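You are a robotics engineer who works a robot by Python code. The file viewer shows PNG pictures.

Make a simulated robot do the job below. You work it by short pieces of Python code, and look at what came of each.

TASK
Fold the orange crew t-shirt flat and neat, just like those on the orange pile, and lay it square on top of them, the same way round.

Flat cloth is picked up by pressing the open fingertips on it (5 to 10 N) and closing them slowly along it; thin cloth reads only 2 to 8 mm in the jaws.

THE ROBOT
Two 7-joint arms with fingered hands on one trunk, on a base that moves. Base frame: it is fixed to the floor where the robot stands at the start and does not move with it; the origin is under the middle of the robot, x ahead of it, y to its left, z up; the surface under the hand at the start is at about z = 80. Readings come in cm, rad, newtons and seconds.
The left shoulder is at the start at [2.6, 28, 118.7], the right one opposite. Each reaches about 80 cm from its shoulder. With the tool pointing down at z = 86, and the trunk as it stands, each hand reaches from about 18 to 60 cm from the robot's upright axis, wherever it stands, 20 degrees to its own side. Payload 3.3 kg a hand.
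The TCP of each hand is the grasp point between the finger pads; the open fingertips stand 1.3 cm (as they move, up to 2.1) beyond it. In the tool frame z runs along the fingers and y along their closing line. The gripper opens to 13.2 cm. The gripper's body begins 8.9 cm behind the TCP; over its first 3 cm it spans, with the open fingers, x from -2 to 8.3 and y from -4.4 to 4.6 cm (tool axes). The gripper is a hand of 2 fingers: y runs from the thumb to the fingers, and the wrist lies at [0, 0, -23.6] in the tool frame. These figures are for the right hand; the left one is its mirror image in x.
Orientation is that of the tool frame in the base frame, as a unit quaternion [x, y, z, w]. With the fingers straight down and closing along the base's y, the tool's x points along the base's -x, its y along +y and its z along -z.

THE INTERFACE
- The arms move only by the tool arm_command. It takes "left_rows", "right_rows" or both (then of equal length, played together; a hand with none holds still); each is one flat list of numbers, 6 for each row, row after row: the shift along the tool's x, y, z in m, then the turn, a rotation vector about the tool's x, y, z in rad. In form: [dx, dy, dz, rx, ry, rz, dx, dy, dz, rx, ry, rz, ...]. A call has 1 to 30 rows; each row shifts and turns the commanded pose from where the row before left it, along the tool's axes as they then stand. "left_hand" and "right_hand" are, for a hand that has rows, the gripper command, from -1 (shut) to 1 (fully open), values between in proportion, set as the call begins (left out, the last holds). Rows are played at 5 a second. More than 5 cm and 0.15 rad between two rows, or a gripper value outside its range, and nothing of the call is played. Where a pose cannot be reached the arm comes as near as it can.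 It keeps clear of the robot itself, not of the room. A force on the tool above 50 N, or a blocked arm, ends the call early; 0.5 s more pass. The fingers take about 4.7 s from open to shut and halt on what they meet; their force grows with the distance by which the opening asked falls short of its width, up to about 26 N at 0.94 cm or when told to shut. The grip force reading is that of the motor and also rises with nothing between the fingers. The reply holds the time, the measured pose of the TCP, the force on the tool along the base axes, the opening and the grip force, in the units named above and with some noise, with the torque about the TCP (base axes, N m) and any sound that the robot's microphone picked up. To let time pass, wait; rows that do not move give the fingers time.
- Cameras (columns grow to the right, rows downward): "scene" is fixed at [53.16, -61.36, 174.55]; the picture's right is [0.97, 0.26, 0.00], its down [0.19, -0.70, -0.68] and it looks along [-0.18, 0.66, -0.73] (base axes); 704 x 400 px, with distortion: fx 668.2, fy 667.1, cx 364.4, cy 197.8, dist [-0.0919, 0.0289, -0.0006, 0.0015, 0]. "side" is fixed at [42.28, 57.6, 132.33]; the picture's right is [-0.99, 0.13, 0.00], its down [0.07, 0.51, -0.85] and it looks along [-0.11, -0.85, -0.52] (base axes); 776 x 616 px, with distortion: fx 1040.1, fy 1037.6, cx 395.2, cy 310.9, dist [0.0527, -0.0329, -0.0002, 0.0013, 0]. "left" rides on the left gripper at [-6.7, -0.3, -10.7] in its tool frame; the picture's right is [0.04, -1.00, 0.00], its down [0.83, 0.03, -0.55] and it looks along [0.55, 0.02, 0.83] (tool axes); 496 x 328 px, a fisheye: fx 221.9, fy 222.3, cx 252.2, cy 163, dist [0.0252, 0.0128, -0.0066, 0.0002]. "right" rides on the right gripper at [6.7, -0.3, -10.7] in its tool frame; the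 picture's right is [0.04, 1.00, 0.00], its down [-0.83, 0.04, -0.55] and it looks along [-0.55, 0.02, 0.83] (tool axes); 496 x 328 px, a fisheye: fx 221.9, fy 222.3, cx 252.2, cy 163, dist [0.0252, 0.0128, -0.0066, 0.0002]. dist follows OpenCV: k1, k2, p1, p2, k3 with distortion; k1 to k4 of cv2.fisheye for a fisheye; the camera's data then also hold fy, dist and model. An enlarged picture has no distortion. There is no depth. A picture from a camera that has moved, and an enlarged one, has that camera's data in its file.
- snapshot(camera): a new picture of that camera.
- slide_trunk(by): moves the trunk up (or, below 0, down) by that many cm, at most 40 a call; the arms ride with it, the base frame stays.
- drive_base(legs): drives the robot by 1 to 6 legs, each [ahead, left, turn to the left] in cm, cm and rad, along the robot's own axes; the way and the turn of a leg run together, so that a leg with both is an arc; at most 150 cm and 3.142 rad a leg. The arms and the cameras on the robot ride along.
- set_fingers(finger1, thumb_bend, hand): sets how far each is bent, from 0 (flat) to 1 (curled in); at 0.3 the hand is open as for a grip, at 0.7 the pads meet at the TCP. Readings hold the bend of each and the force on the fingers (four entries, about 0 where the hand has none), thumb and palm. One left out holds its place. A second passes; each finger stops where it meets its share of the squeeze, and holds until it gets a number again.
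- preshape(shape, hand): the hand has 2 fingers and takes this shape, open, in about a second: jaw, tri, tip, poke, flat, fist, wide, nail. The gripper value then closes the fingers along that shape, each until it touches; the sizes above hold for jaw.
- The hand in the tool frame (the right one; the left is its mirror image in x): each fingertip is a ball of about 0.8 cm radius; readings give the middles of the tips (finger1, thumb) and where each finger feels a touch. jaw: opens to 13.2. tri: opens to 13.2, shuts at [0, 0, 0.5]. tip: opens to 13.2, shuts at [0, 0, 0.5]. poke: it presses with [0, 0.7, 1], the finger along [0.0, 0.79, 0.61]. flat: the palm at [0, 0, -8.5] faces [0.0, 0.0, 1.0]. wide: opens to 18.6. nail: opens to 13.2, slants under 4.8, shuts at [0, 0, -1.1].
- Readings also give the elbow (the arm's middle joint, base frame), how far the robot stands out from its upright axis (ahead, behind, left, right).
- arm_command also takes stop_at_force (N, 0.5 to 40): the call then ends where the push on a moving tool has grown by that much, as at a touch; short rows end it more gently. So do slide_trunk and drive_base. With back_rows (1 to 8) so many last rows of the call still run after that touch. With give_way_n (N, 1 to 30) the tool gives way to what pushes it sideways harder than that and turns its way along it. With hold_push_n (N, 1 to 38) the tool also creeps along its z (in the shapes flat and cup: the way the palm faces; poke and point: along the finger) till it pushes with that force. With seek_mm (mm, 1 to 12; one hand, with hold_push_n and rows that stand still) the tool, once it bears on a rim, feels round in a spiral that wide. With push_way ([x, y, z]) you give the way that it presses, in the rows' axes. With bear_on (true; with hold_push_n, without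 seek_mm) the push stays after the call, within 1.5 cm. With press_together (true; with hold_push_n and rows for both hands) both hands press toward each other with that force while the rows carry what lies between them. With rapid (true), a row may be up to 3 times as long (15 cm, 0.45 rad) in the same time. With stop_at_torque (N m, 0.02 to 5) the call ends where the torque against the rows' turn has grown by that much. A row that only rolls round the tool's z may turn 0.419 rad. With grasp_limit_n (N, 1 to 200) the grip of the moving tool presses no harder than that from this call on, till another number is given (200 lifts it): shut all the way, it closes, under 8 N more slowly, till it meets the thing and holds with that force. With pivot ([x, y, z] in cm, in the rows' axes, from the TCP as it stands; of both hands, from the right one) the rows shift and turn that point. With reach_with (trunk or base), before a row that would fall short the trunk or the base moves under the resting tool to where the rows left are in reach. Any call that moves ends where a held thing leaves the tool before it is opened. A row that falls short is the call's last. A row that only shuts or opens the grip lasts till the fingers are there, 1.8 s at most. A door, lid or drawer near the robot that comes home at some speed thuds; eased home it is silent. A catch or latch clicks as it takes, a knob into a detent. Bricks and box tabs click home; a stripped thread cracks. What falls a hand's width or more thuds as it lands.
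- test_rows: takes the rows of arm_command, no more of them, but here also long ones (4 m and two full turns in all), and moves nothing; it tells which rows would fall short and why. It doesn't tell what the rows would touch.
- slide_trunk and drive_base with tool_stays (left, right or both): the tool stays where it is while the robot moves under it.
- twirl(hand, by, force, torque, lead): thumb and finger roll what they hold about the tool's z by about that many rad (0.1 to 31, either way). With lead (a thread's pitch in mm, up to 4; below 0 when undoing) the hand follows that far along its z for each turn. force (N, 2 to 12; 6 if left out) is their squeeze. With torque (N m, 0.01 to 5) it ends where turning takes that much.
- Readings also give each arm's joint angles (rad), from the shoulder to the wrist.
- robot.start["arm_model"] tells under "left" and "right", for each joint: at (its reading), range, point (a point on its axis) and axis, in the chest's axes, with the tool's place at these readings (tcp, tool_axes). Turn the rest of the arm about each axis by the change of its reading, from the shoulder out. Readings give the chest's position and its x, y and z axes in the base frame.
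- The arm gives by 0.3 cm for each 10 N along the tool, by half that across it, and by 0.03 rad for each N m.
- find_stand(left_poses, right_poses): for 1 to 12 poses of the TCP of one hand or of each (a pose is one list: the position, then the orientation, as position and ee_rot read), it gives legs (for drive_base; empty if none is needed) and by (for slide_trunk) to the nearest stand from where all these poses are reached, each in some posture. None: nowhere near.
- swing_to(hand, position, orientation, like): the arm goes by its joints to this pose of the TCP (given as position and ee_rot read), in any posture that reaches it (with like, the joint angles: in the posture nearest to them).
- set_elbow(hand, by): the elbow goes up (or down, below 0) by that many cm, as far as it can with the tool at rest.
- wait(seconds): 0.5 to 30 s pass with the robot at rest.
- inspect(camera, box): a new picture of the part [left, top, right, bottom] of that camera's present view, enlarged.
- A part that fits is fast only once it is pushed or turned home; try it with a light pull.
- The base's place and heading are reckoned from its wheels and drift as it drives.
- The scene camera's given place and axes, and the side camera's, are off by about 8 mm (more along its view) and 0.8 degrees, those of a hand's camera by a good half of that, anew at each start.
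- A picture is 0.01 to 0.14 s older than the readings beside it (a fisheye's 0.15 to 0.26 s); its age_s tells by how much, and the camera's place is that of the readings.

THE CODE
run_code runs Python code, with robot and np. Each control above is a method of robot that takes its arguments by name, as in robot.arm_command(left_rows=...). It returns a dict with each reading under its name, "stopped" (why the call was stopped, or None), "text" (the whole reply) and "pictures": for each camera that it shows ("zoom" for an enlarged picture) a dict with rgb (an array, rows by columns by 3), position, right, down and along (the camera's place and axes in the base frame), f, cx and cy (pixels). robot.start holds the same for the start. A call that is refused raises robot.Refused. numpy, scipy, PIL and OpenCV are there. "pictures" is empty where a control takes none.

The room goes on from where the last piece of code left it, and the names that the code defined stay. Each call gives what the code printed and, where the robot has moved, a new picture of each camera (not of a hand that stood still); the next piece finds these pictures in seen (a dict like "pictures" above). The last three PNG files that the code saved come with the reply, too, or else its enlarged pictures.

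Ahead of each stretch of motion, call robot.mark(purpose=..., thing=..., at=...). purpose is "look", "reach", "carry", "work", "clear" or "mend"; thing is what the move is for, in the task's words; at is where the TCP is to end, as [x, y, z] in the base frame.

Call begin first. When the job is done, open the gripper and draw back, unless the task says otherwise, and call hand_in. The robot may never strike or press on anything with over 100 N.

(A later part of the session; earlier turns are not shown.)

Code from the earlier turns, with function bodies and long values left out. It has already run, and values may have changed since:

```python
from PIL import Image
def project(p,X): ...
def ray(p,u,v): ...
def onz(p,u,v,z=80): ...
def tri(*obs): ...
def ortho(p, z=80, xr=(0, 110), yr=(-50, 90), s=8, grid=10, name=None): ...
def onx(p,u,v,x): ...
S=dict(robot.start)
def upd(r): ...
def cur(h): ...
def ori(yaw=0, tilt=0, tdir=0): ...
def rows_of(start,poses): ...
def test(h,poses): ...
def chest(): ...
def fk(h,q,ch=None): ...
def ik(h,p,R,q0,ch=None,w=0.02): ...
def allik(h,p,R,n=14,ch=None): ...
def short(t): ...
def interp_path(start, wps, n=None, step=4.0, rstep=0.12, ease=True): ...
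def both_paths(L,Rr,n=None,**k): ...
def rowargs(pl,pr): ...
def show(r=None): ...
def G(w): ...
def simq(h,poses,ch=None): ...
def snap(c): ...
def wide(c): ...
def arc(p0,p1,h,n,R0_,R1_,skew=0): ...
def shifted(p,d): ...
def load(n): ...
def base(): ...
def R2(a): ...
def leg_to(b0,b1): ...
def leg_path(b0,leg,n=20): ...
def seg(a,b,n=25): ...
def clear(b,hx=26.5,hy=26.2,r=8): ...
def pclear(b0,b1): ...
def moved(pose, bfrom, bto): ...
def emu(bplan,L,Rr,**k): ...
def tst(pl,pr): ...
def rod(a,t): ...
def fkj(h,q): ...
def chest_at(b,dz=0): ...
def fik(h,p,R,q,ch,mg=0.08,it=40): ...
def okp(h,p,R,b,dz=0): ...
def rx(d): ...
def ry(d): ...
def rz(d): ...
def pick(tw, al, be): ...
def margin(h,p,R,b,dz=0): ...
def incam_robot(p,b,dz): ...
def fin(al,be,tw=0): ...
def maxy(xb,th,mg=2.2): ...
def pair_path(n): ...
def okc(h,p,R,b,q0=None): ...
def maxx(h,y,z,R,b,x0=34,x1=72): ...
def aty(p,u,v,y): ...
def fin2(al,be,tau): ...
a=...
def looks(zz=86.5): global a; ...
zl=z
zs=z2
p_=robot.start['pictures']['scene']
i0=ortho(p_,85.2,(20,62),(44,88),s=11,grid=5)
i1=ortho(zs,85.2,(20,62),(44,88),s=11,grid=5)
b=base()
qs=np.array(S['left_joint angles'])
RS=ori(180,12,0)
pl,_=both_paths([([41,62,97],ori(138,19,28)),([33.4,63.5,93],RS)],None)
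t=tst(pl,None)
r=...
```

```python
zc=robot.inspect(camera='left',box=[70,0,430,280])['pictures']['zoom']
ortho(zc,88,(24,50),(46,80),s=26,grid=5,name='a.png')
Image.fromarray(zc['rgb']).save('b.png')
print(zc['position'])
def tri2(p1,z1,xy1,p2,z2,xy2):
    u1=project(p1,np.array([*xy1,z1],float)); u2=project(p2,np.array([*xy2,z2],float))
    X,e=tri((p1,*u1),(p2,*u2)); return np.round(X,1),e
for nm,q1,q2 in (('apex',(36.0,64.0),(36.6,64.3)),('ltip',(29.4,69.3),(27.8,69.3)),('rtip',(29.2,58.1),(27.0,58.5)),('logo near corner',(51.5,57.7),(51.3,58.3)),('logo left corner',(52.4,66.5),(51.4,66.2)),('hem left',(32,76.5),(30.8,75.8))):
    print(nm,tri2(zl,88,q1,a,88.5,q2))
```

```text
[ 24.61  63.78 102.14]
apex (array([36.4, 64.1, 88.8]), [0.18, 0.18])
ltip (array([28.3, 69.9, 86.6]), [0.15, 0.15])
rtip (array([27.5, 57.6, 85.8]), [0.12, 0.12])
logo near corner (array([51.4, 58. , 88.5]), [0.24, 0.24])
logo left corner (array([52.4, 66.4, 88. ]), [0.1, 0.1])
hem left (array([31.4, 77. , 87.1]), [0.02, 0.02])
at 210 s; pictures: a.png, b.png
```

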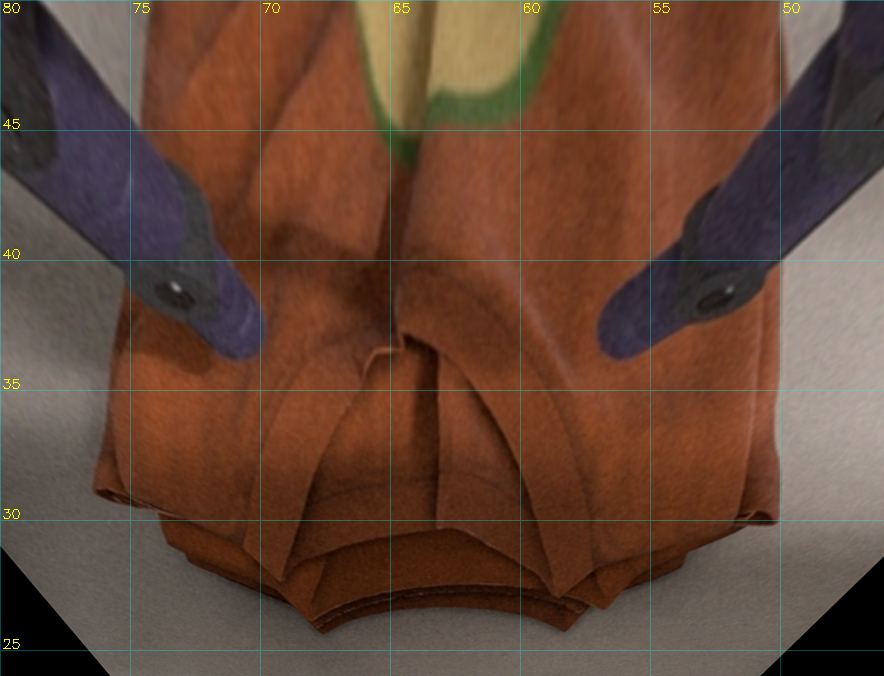

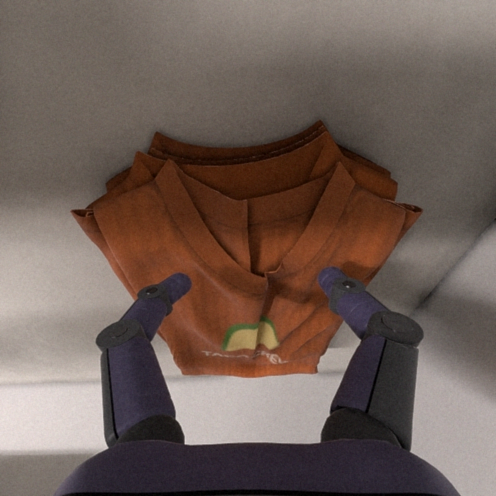

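```python
p0,R0_=cur('left')
zs_=[92.3,91.5,90.8,90.2,89.7,89.3,89.0,88.75,88.5,88.25,88.0,87.8,87.6,87.4]
pl=[(np.array([33.6,63.7,zz]),RS) for zz in zs_]
print(tst(pl,None))
robot.mark(purpose='work',thing='collar of the folded t-shirt (smoothing)',at=[33.6,63.7,88])
r=upd(robot.arm_command(**rowargs(pl,None),stop_at_force=2.5)); show(r); print(S['left_finger forces'],S['left_fingertips'])
looks(88)
```

```text
['every row is in reach']
stopped: stopped in row 14 (left hand): the force on the tool changed by as much as was asked; the commanded pose now lies on the row's line, as far along as the tool got t 213.3 base [-1.84, 3.59, -0.107] chest [-0.96, 3.63, 124.52]
left [33.67, 63.62, 87.91] F [-0.7, 0.0, 2.3] w 8.9 gf 0.0 q [ 1.87  1.62 -2.12  1.49 -1.1   0.   -0.02] el [8.0, 60.0, 123.4]
right [36.67, -11.2, 113.08] F [0.5, 1.1, -1.2] w 4.01 gf 0.0 q [ 2.2   0.31 -1.61  2.45 -1.46 -0.29  1.6 ] el [20.5, -33.3, 140.9]
[0.0, 0.0, 0.1, 0.1, 0.1, 0.1] [[0.04, 5.34, 0.55], [-0.01, -5.38, 0.52]]
at 214 s; pictures: scene, left, side, b.png, c.png, a.png
```

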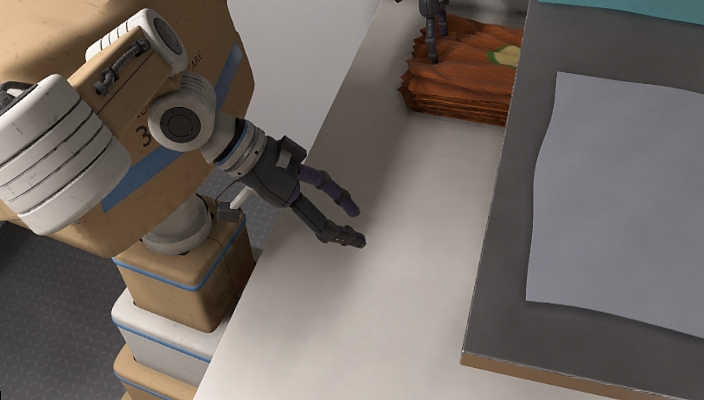

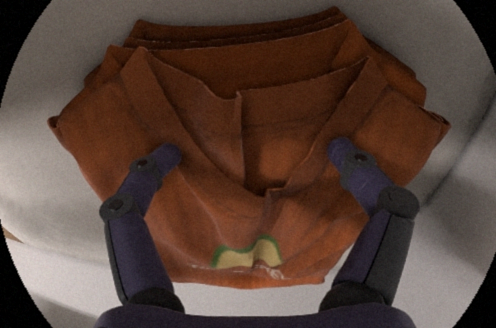

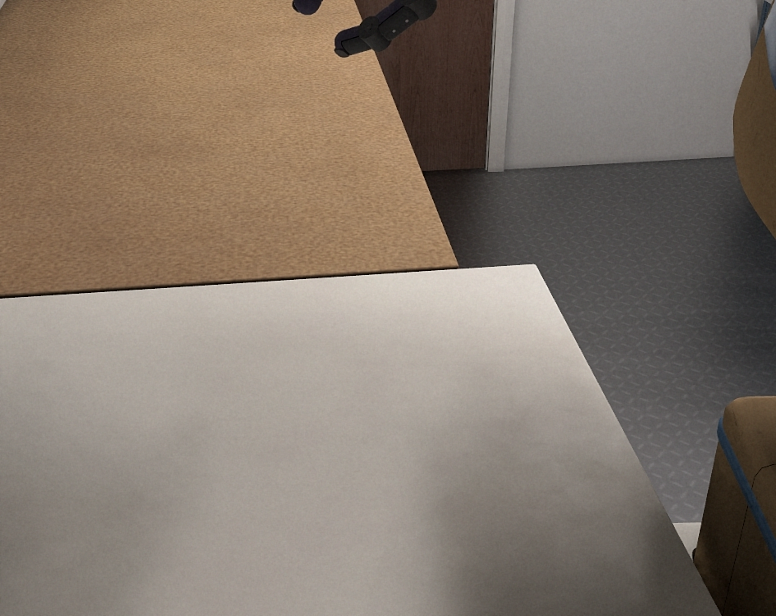

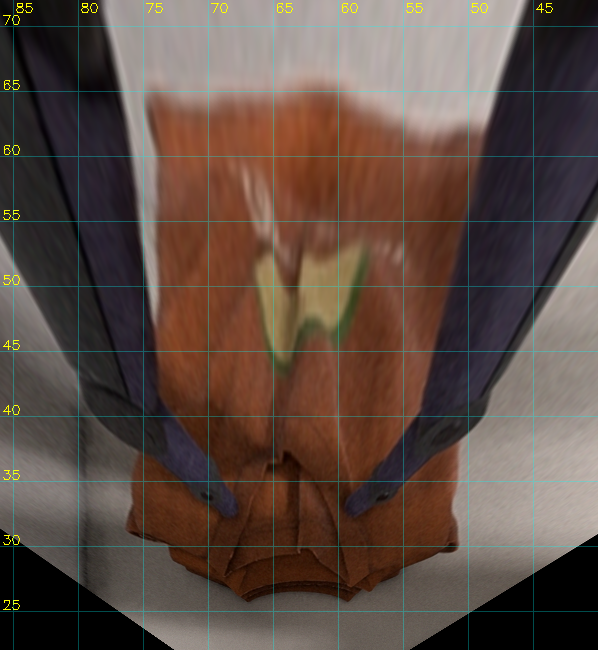

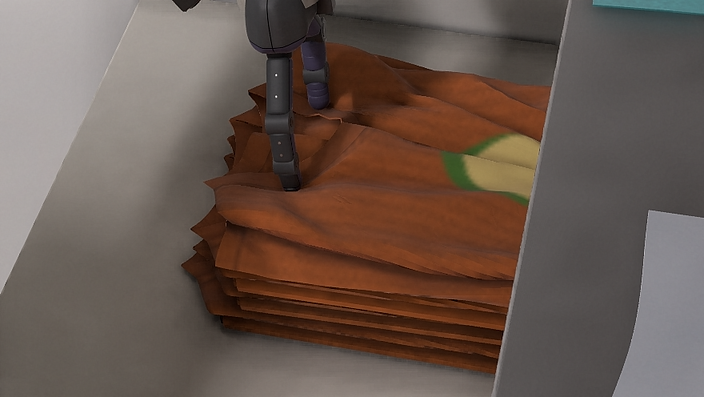

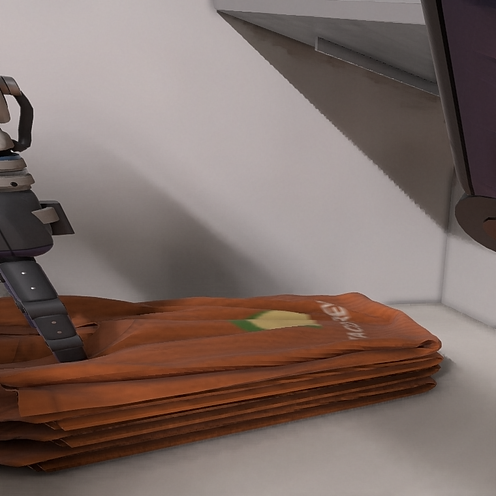

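```python
p0,R0_=cur('left')
pl=[(p0+np.array([0,-1.3,0.12])*s,R0_) for s in (0.1,0.25,0.42,0.6,0.77,0.92,1,1)]
robot.mark(purpose='work',thing='collar of the folded t-shirt (smoothing)',at=list(np.round(pl[-1][0],1)))
r=upd(robot.arm_command(**rowargs(pl,None),left_hand=G(12.6),stop_at_force=12)); show(r); print(S['left_finger forces'],S['left_fingertips'])
looks(88)
```

```text
stopped: None t 216.0 base [-1.84, 3.59, -0.107] chest [-0.95, 3.65, 124.51]
left [33.69, 62.44, 87.99] F [-0.2, 0.3, 1.3] w 11.01 gf 0.8 q [ 1.87  1.63 -2.11  1.55 -1.1  -0.02  0.03] el [7.8, 60.0, 123.4]
right [36.68, -11.19, 113.08] F [0.4, 1.0, -1.2] w 4.01 gf 0.1 q [ 2.2   0.31 -1.61  2.45 -1.46 -0.29  1.6 ] el [20.5, -33.3, 140.9]
[0.0, 0.0, 0.0, 0.0, 0.1, 0.0] [[0.0, 6.02, 0.72], [0.01, -5.99, 0.61]]
at 217 s; pictures: scene, left, side, b.png, c.png, a.png
```

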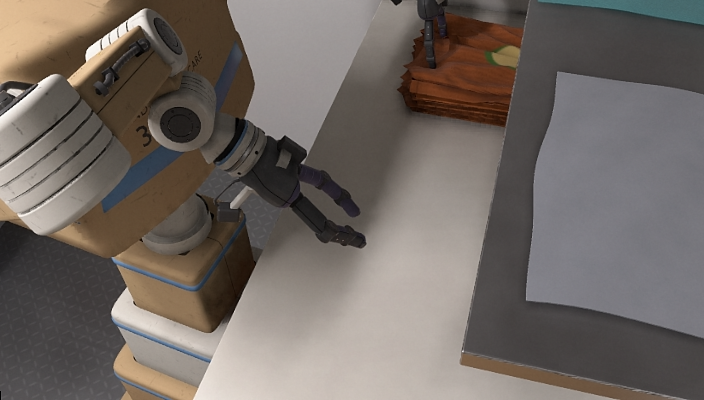

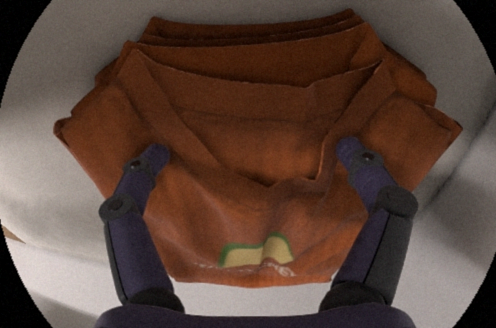

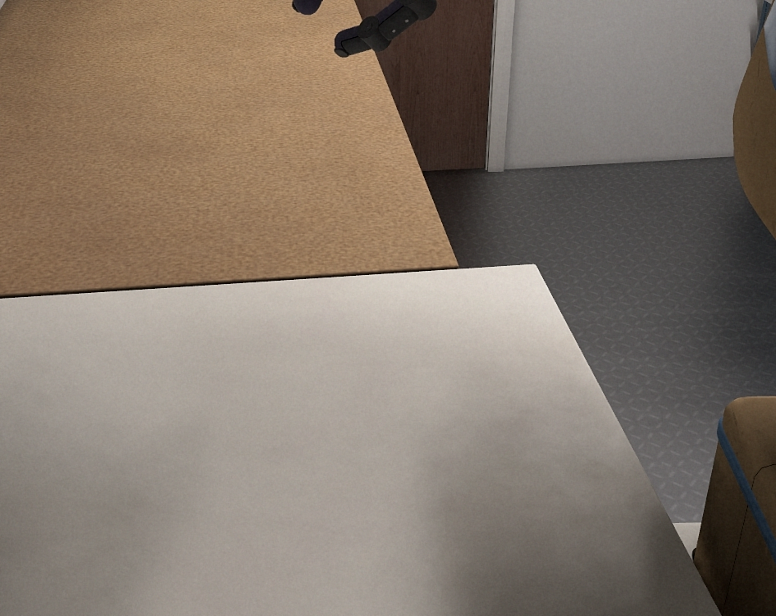

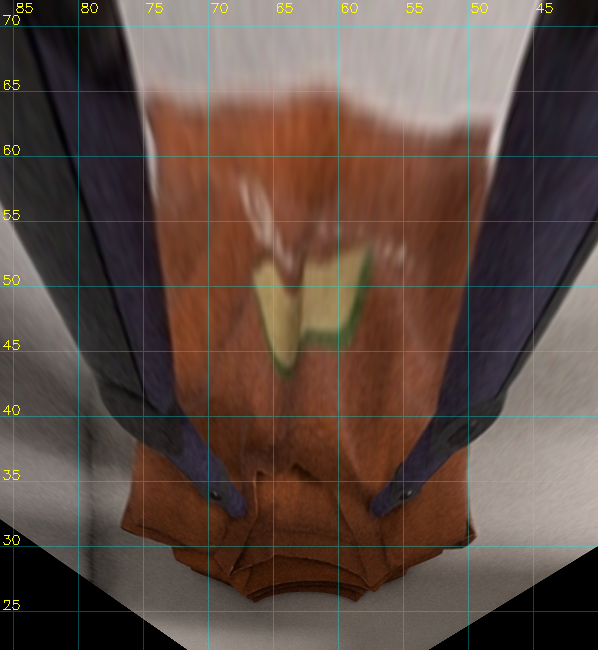

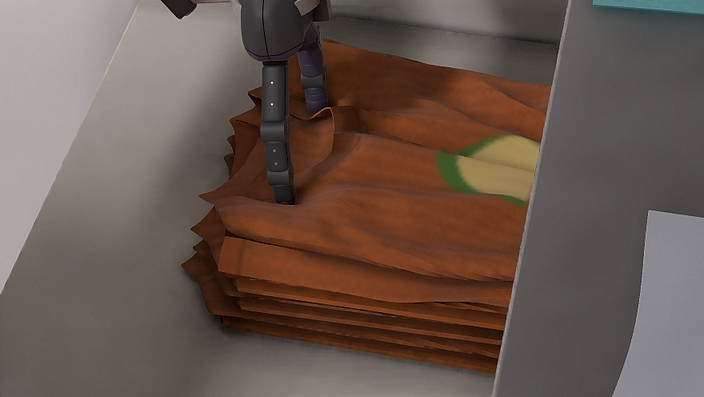

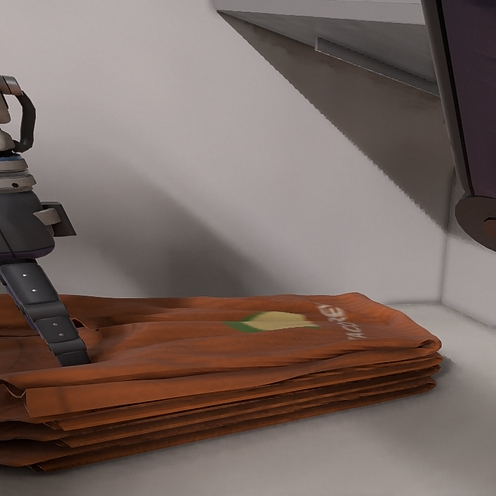

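```python
p0,R0_=cur('left')
pl=[(p0+np.array(d),R0_) for d in ([0,0,0.05],[0,0,0.12],[0,0,0.22],[0,0,0.35],[0,0,0.55],[0,0,0.9],[0.1,0,1.6],[0.5,0,2.8],[1.5,0,4.2],[3,0,5.0],[4,0,5.2])]
robot.mark(purpose='work',thing='collar of the folded t-shirt (smoothing)',at=list(np.round(pl[-1][0],1)))
r=upd(robot.arm_command(**rowargs(pl,None),left_hand=1)); show(r); print(S['left_finger forces'],S['left_fingertips'])
looks(88)
zc=robot.inspect(camera='left',box=[70,0,430,280])['pictures']['zoom']
ortho(zc,88,(24,66),(44,80),s=20,grid=5,name='b.png')
```

```text
stopped: None t 219.9 base [-1.84, 3.59, -0.107] chest [-0.88, 3.64, 124.51]
left [37.61, 62.38, 93.19] F [-0.1, -0.5, 0.1] w 13.2 gf 0.1 q [ 1.91  1.51 -1.97  1.42 -1.29  0.02  0.02] el [11.2, 59.4, 124.9]
right [36.7, -11.2, 113.08] F [0.6, 1.2, -1.1] w 4.01 gf 0.1 q [ 2.2   0.31 -1.61  2.46 -1.46 -0.29  1.6 ] el [20.5, -33.3, 140.9]
[0.1, 0.0, 0.1, 0.1, 0.0, 0.0] [[0.01, 7.4, 0.5], [-0.06, -7.52, 0.53]]
at 220 s; pictures: scene, left, side, c.png, a.png, b.png
```

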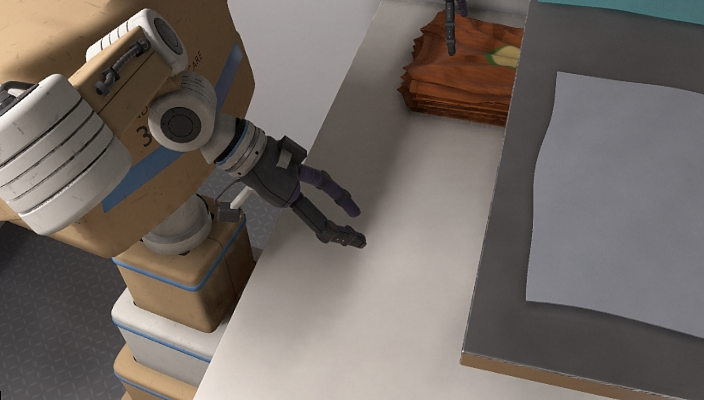

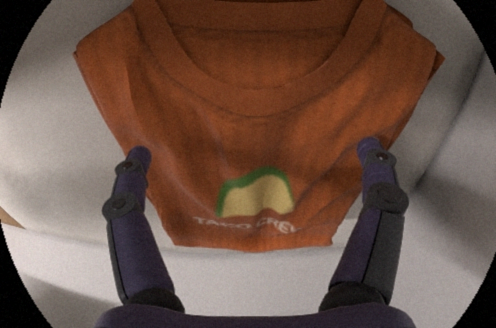

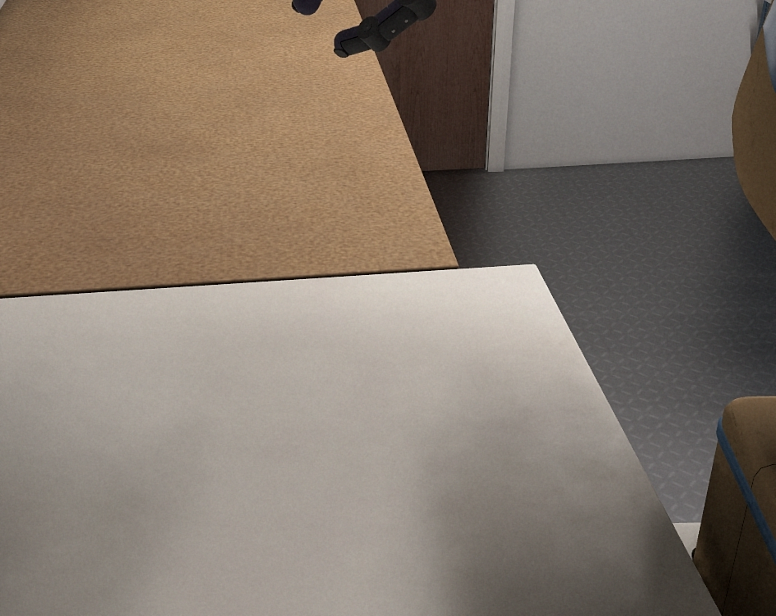

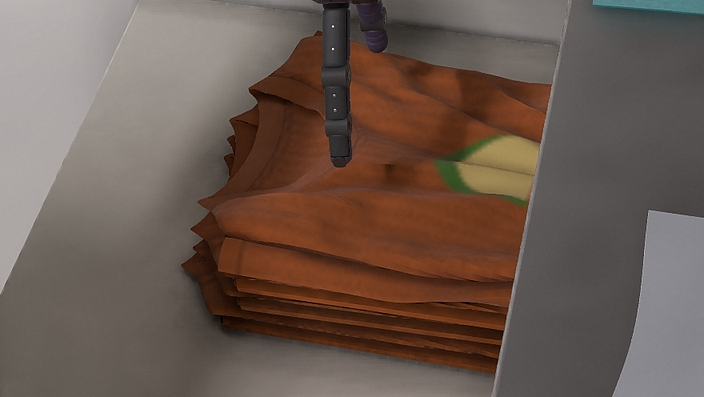

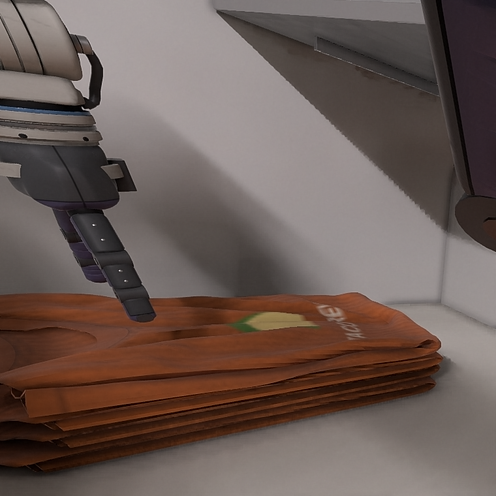

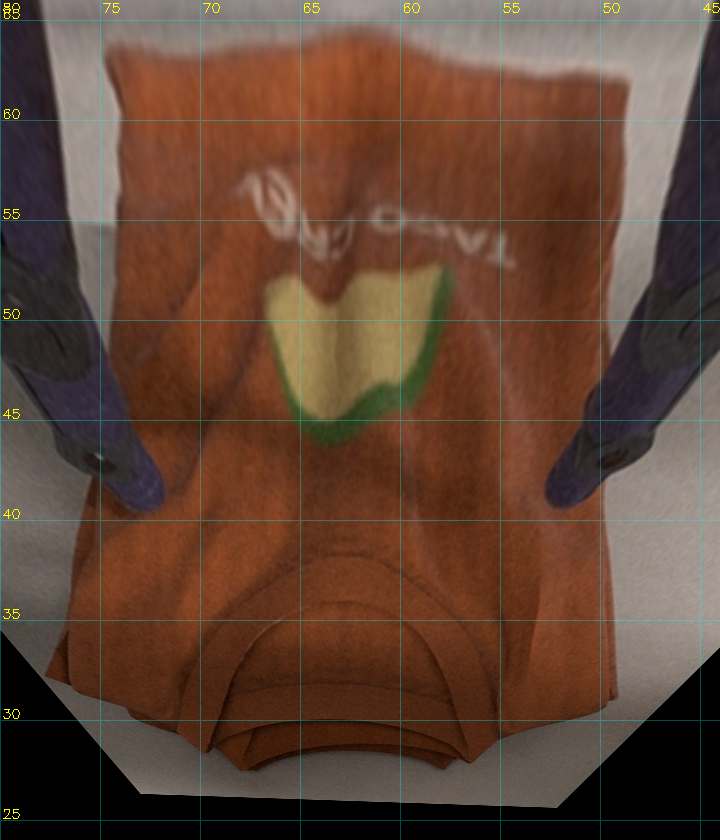

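```python
RS2=ori(180,22,0)
pl,_=both_paths([([46,62.2,93.0],ori(180,18,0)),([51.5,62.1,91.8],RS2)],None,n=9)
t=tst(pl,None); print(t)
if 'every row' in ' '.join(t).lower():
    robot.mark(purpose='reach',thing='chest of the folded t-shirt (smoothing)',at=[51.5,62.1,88.3])
    r=upd(robot.arm_command(**rowargs(pl,None),left_hand=G(8.6))); show(r)
    pl=[(np.array([51.5,62.1,zz]),RS2) for zz in [91.1,90.4,89.9,89.5,89.2,88.95,88.7,88.5,88.3,88.1,87.9,87.7,87.5]]
    r=upd(robot.arm_command(**rowargs(pl,None),stop_at_force=2.0)); show(r); print(S['left_fingertips'])
    looks(88)
```

```text
['every row is in reach']
stopped: None t 222.7 base [-1.84, 3.59, -0.107] chest [-0.84, 3.62, 124.33]
left [51.48, 62.09, 91.81] F [-0.3, -0.4, 0.3] w 8.5 gf 0.0 q [ 1.71  1.14 -2.05  0.95 -0.89  0.26  0.04] el [20.8, 54.8, 124.9]
right [36.69, -11.21, 113.09] F [0.7, 0.9, -1.1] w 4.01 gf 0.0 q [ 2.2   0.31 -1.6   2.46 -1.46 -0.28  1.6 ] el [20.3, -33.3, 140.9]
stopped: stopped in row 11 (left hand): the force on the tool changed by as much as was asked; the commanded pose now lies on the row's line, as far along as the tool got t 225.6 base [-1.84, 3.59, -0.107] chest [-0.84, 3.62, 124.33]
left [51.51, 62.08, 88.34] F [-0.2, -0.1, 1.5] w 8.42 gf 0.0 q [ 1.58  1.11 -2.04  0.9  -0.79  0.28  0.06] el [21.5, 54.3, 123.1]
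right [36.69, -11.2, 113.08] F [0.5, 1.0, -1.0] w 4.01 gf 0.0 q [ 2.2   0.31 -1.61  2.46 -1.46 -0.28  1.6 ] el [20.4, -33.3, 140.9]
[[0.0, 5.1, 0.57], [-0.02, -5.08, 0.4]]
at 226 s; pictures: scene, left, side, b.png, c.png, a.png
```

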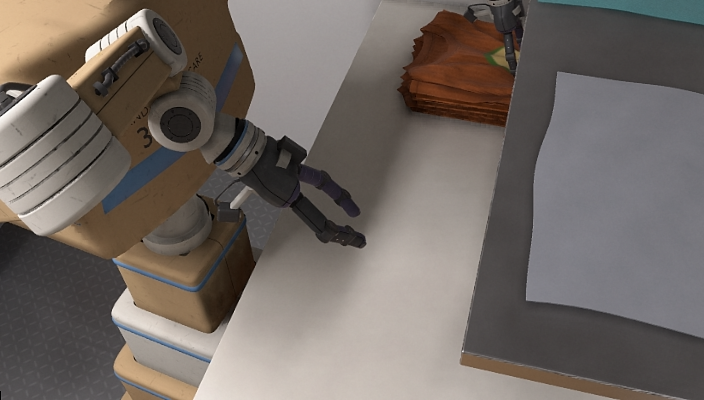

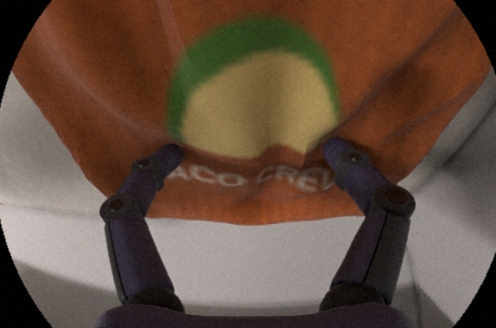

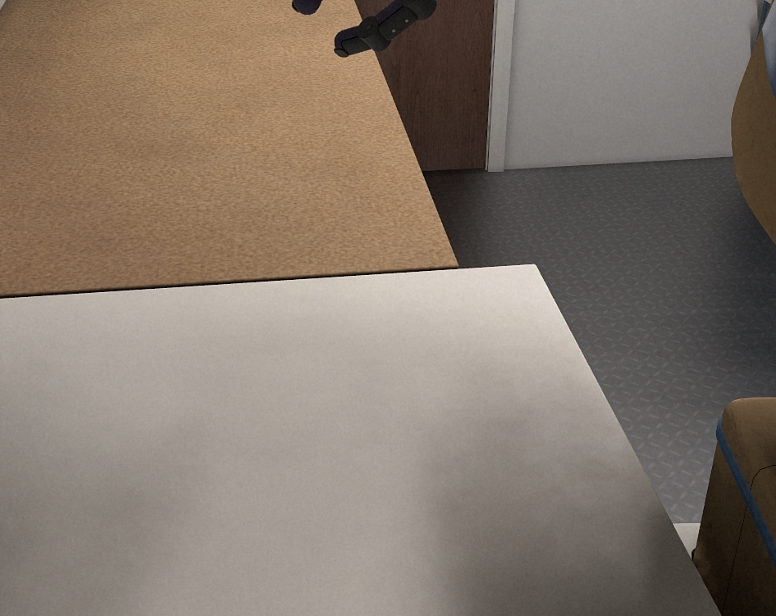

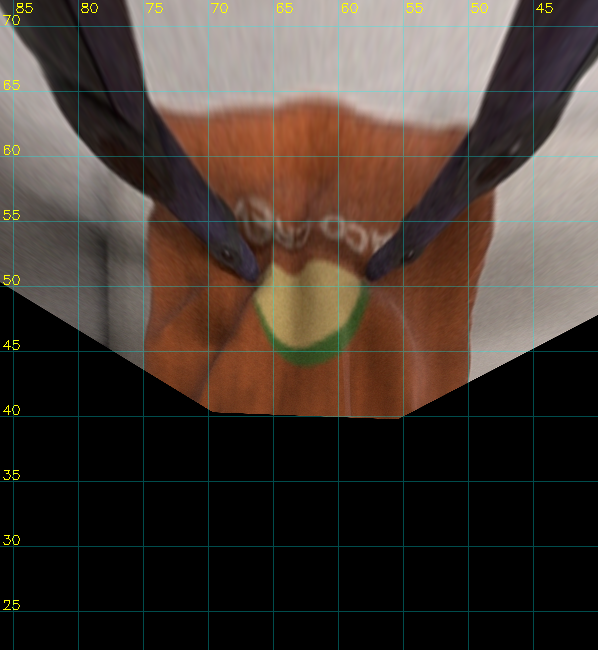

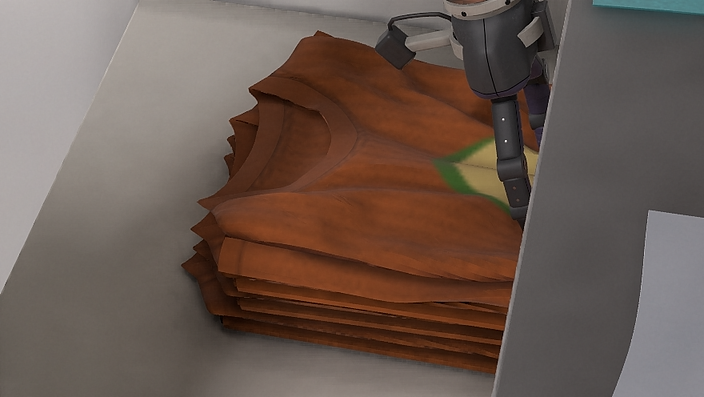

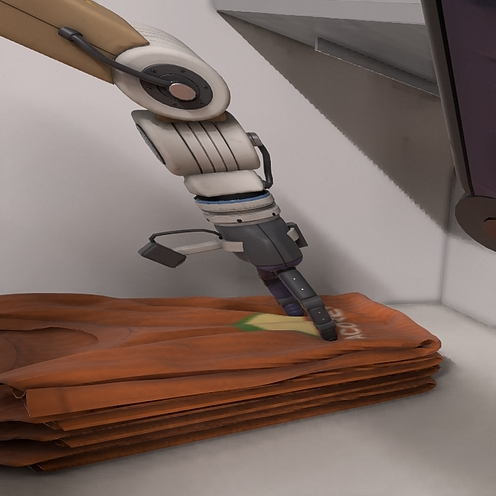

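```python
p0,R0_=cur('left')
pl=[(p0+np.array([0,0.2*min(1,i/5),d]),R0_) for i,d in enumerate([0,0,0,0,0,0.03,0.08,0.15,0.25,0.4,0.6,0.95,1.6])]
pl+=interp_path(pl[-1],[([50.5,62.2,94],ori(180,19,0)),([45,61.5,101],ori(180,12,20))],n=8)
t=tst(pl,None); print(t)
if 'every row' in ' '.join(t).lower():
    robot.mark(purpose='work',thing='chest of the folded t-shirt (smoothing)',at=[45,61.5,101])
    r=upd(robot.arm_command(**rowargs(pl,None),left_hand=1)); show(r)
    looks(88)
    zc=robot.inspect(camera='left',box=[90,0,410,260])['pictures']['zoom']
    ortho(zc,87.5,(24,66),(44,80),s=20,grid=5,name='b.png')
```

```text
['every row is in reach']
stopped: None t 231.3 base [-1.84, 3.59, -0.107] chest [-0.86, 3.61, 124.33]
left [45.07, 61.55, 101.03] F [0.0, -0.4, 0.2] w 13.2 gf 0.0 q [ 2.08  1.18 -2.05  1.1  -1.43  0.1   0.01] el [18.8, 55.6, 129.5]
right [36.69, -11.22, 113.08] F [0.6, 0.8, -1.2] w 4.01 gf 0.1 q [ 2.2   0.31 -1.61  2.45 -1.46 -0.28  1.6 ] el [20.4, -33.3, 140.8]
at 231 s; pictures: scene, left, side, c.png, a.png, b.png
```

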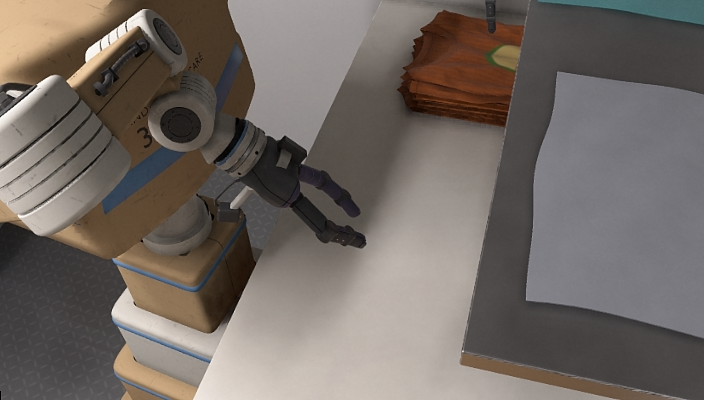

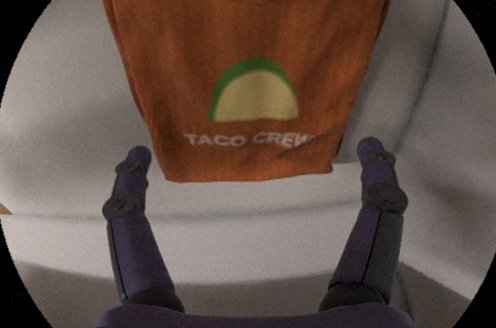

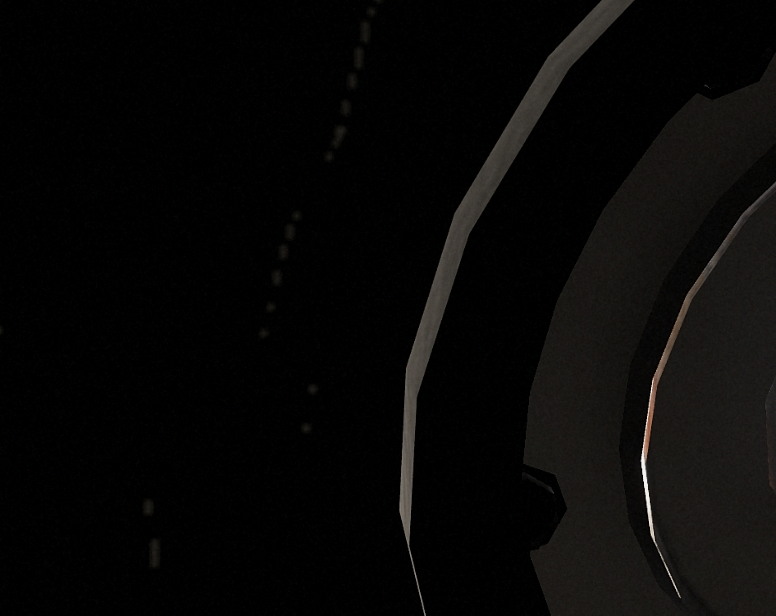

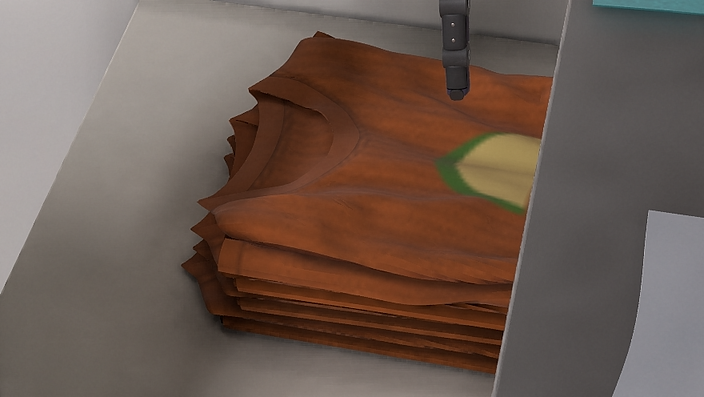

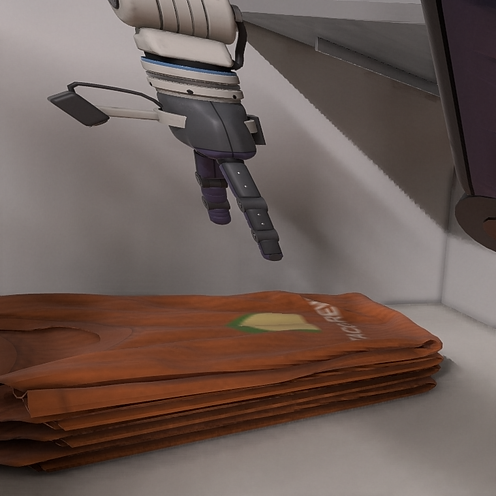

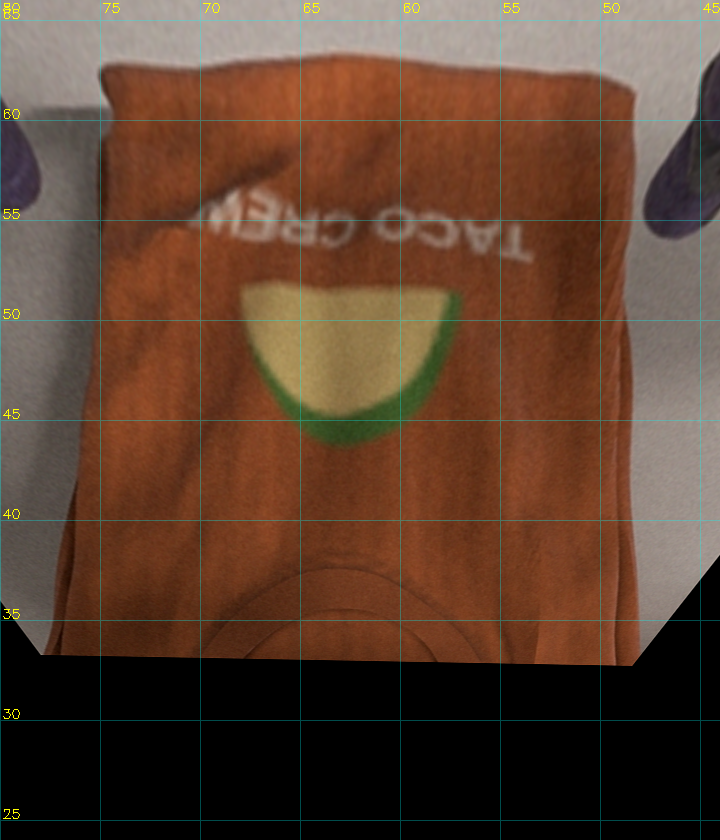

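```python
z=robot.inspect(camera='right',box=[400,105,496,185])['pictures']['zoom']; zr=z
Image.fromarray(z['rgb'][::-1,::-1]).save('a.png')
z4=robot.inspect(camera='left',box=[130,40,390,212])['pictures']['zoom']
Image.fromarray(z4['rgb'][::-1,::-1]).save('b.png')
p,R=cur('left'); print('wrist',np.round(p+R.apply([0,0,-23.6]),1), zc['position'])
for wp in ([([40,57,98.5],ori(176,16,30)),([30,44,99],ori(165,18,45))],[([39,58,99],ori(180,14,25)),([29,42,100],ori(170,15,40))]):
    pl,_=both_paths(wp,None); print(len(pl),tst(pl,None)); print([np.round(p+R.apply([0,0,-23.6]),0).tolist() for p,R in pl[::2]])
```

```text
wrist [ 40.3  59.9 124.1] [ 36.41  61.04 110.12]
9 ['left hand would fall short: row 9 (row 9: joint 3, 4 at its end (1 is at the shoulder); short by 1.0 cm and 0.017 rad; the last pose is in reach with the trunk moved by 5.0 cm; with reach_with the robot looks for a place from whic']
[[39.0, 59.0, 124.0], [35.0, 54.0, 121.0], [31.0, 49.0, 121.0], [27.0, 43.0, 121.0], [25.0, 39.0, 121.0]]
9 ['left hand would fall short: row 4, 5, 6 (row 4: joint 3, 5 at its end (1 is at the shoulder); short by 0.6 cm and 0.0 rad; the last pose is in reach with the trunk moved by -10.0 cm; with reach_with the robot looks for a place fro']
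[[39.0, 59.0, 124.0], [33.0, 55.0, 122.0], [29.0, 50.0, 122.0], [26.0, 43.0, 122.0], [24.0, 38.0, 123.0]]
at 231 s; pictures: scene, side, a.png, b.png
```

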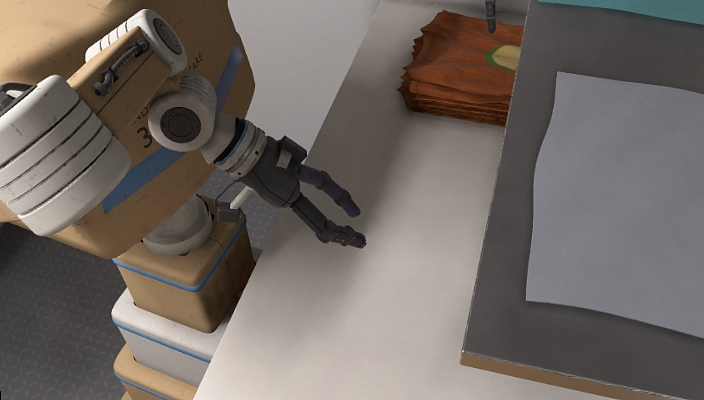

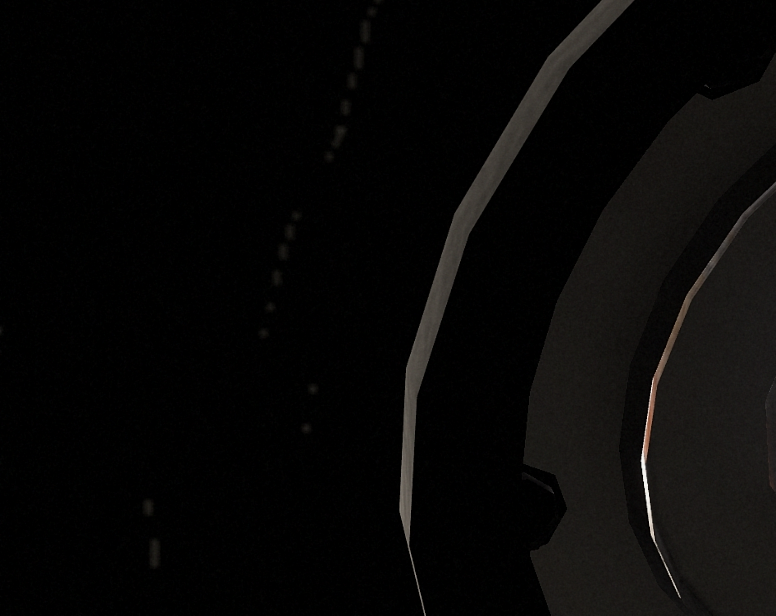

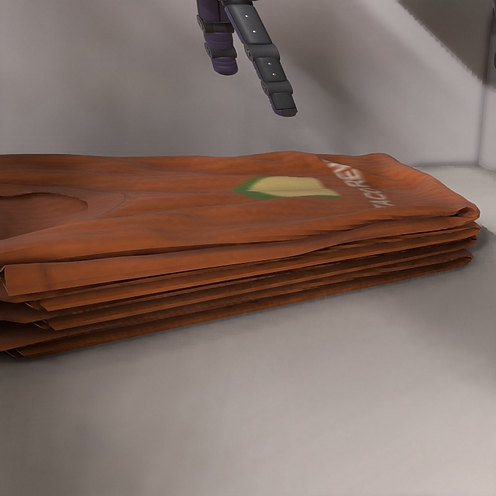

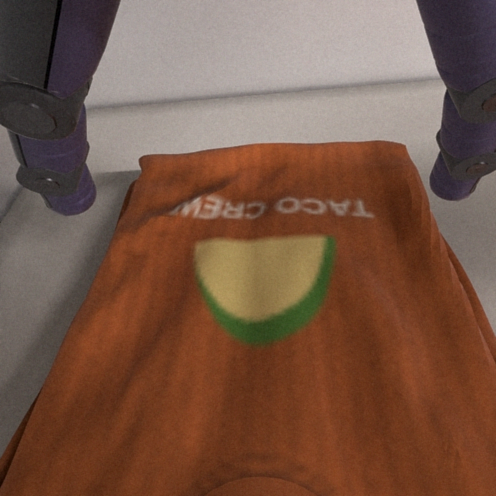

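```python
ok=False
for wp in ([([42,56,98.5],ori(178,18,25)),([37,33,98],ori(170,18,20))],[([43,55,98.5],ori(178,20,25)),([40,33,98],ori(170,20,15))]):
    pl,_=both_paths(wp,None,n=13); t=tst(pl,None); print(len(pl),t)
    if 'every row' in ' '.join(t).lower(): ok=True; break
if ok:
    robot.mark(purpose='clear',thing='folded t-shirt',at=wp[-1][0])
    r=upd(robot.arm_command(**rowargs(pl,None))); show(r)
    r=upd(robot.wait(seconds=1.0))
    z2=robot.inspect(camera='scene',box=[370,0,540,135])['pictures']['zoom']
    Image.fromarray(z2['rgb']).save('c.png')
    z=robot.inspect(camera='right',box=[385,100,496,200])['pictures']['zoom']
    Image.fromarray(z['rgb'][::-1,::-1]).save('a.png')
    z5=robot.inspect(camera='left',box=[300,0,496,200])['pictures']['zoom']
    Image.fromarray(z5['rgb'][::-1,::-1]).save('b.png')
```

```text
13 ['every row is in reach']
stopped: None t 234.3 base [-1.84, 3.6, -0.107] chest [-0.87, 3.5, 124.28]
left [36.77, 32.98, 97.97] F [-0.2, -0.3, 0.2] w 13.2 gf 0.1 q [ 2.15  0.78 -2.18  2.37 -1.29 -0.15  1.44] el [25.3, 47.7, 135.0]
right [36.67, -11.22, 113.06] F [0.2, 0.8, -1.1] w 4.01 gf 0.1 q [ 2.2   0.3  -1.6   2.45 -1.46 -0.28  1.6 ] el [20.4, -33.2, 140.9]
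at 235 s; pictures: scene, left, side, c.png, a.png, b.png
```

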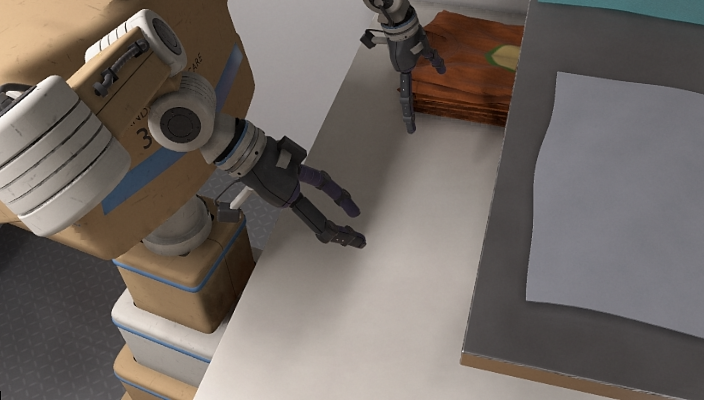

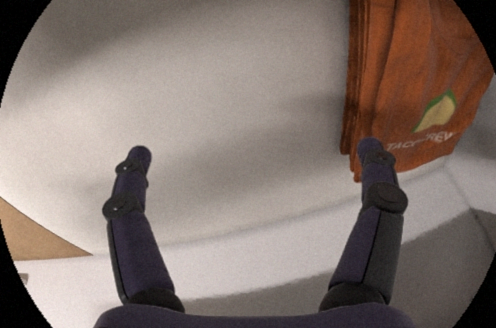

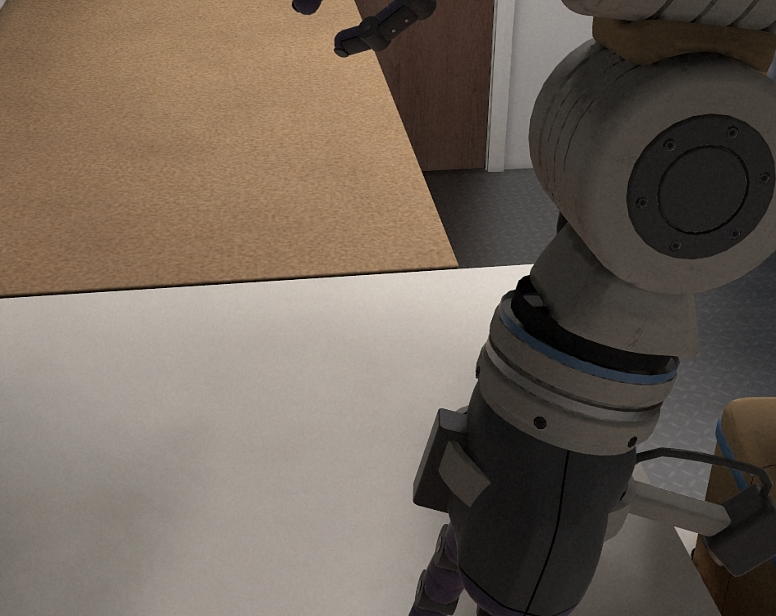

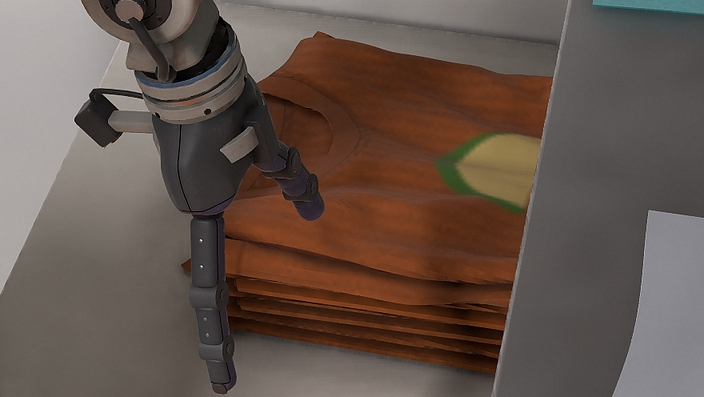

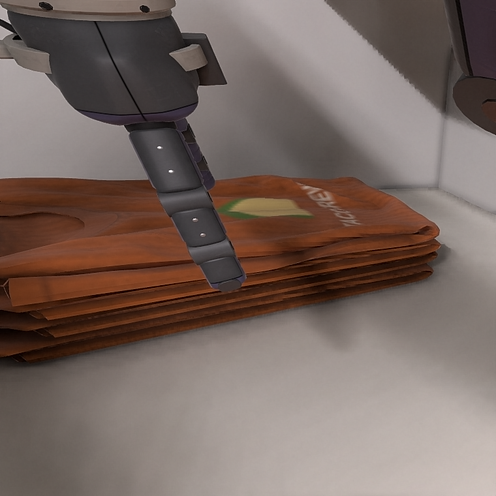

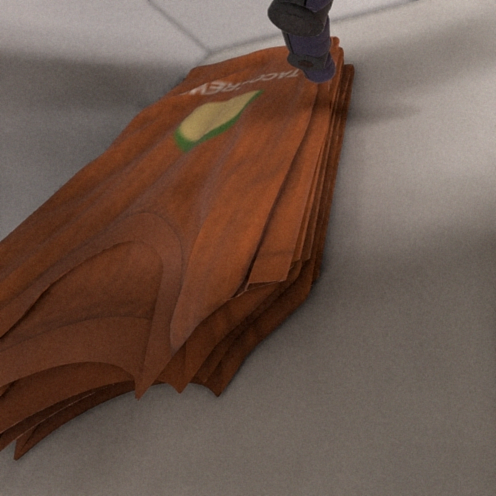

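Request:
hand_in()

```text
Handed in.
```

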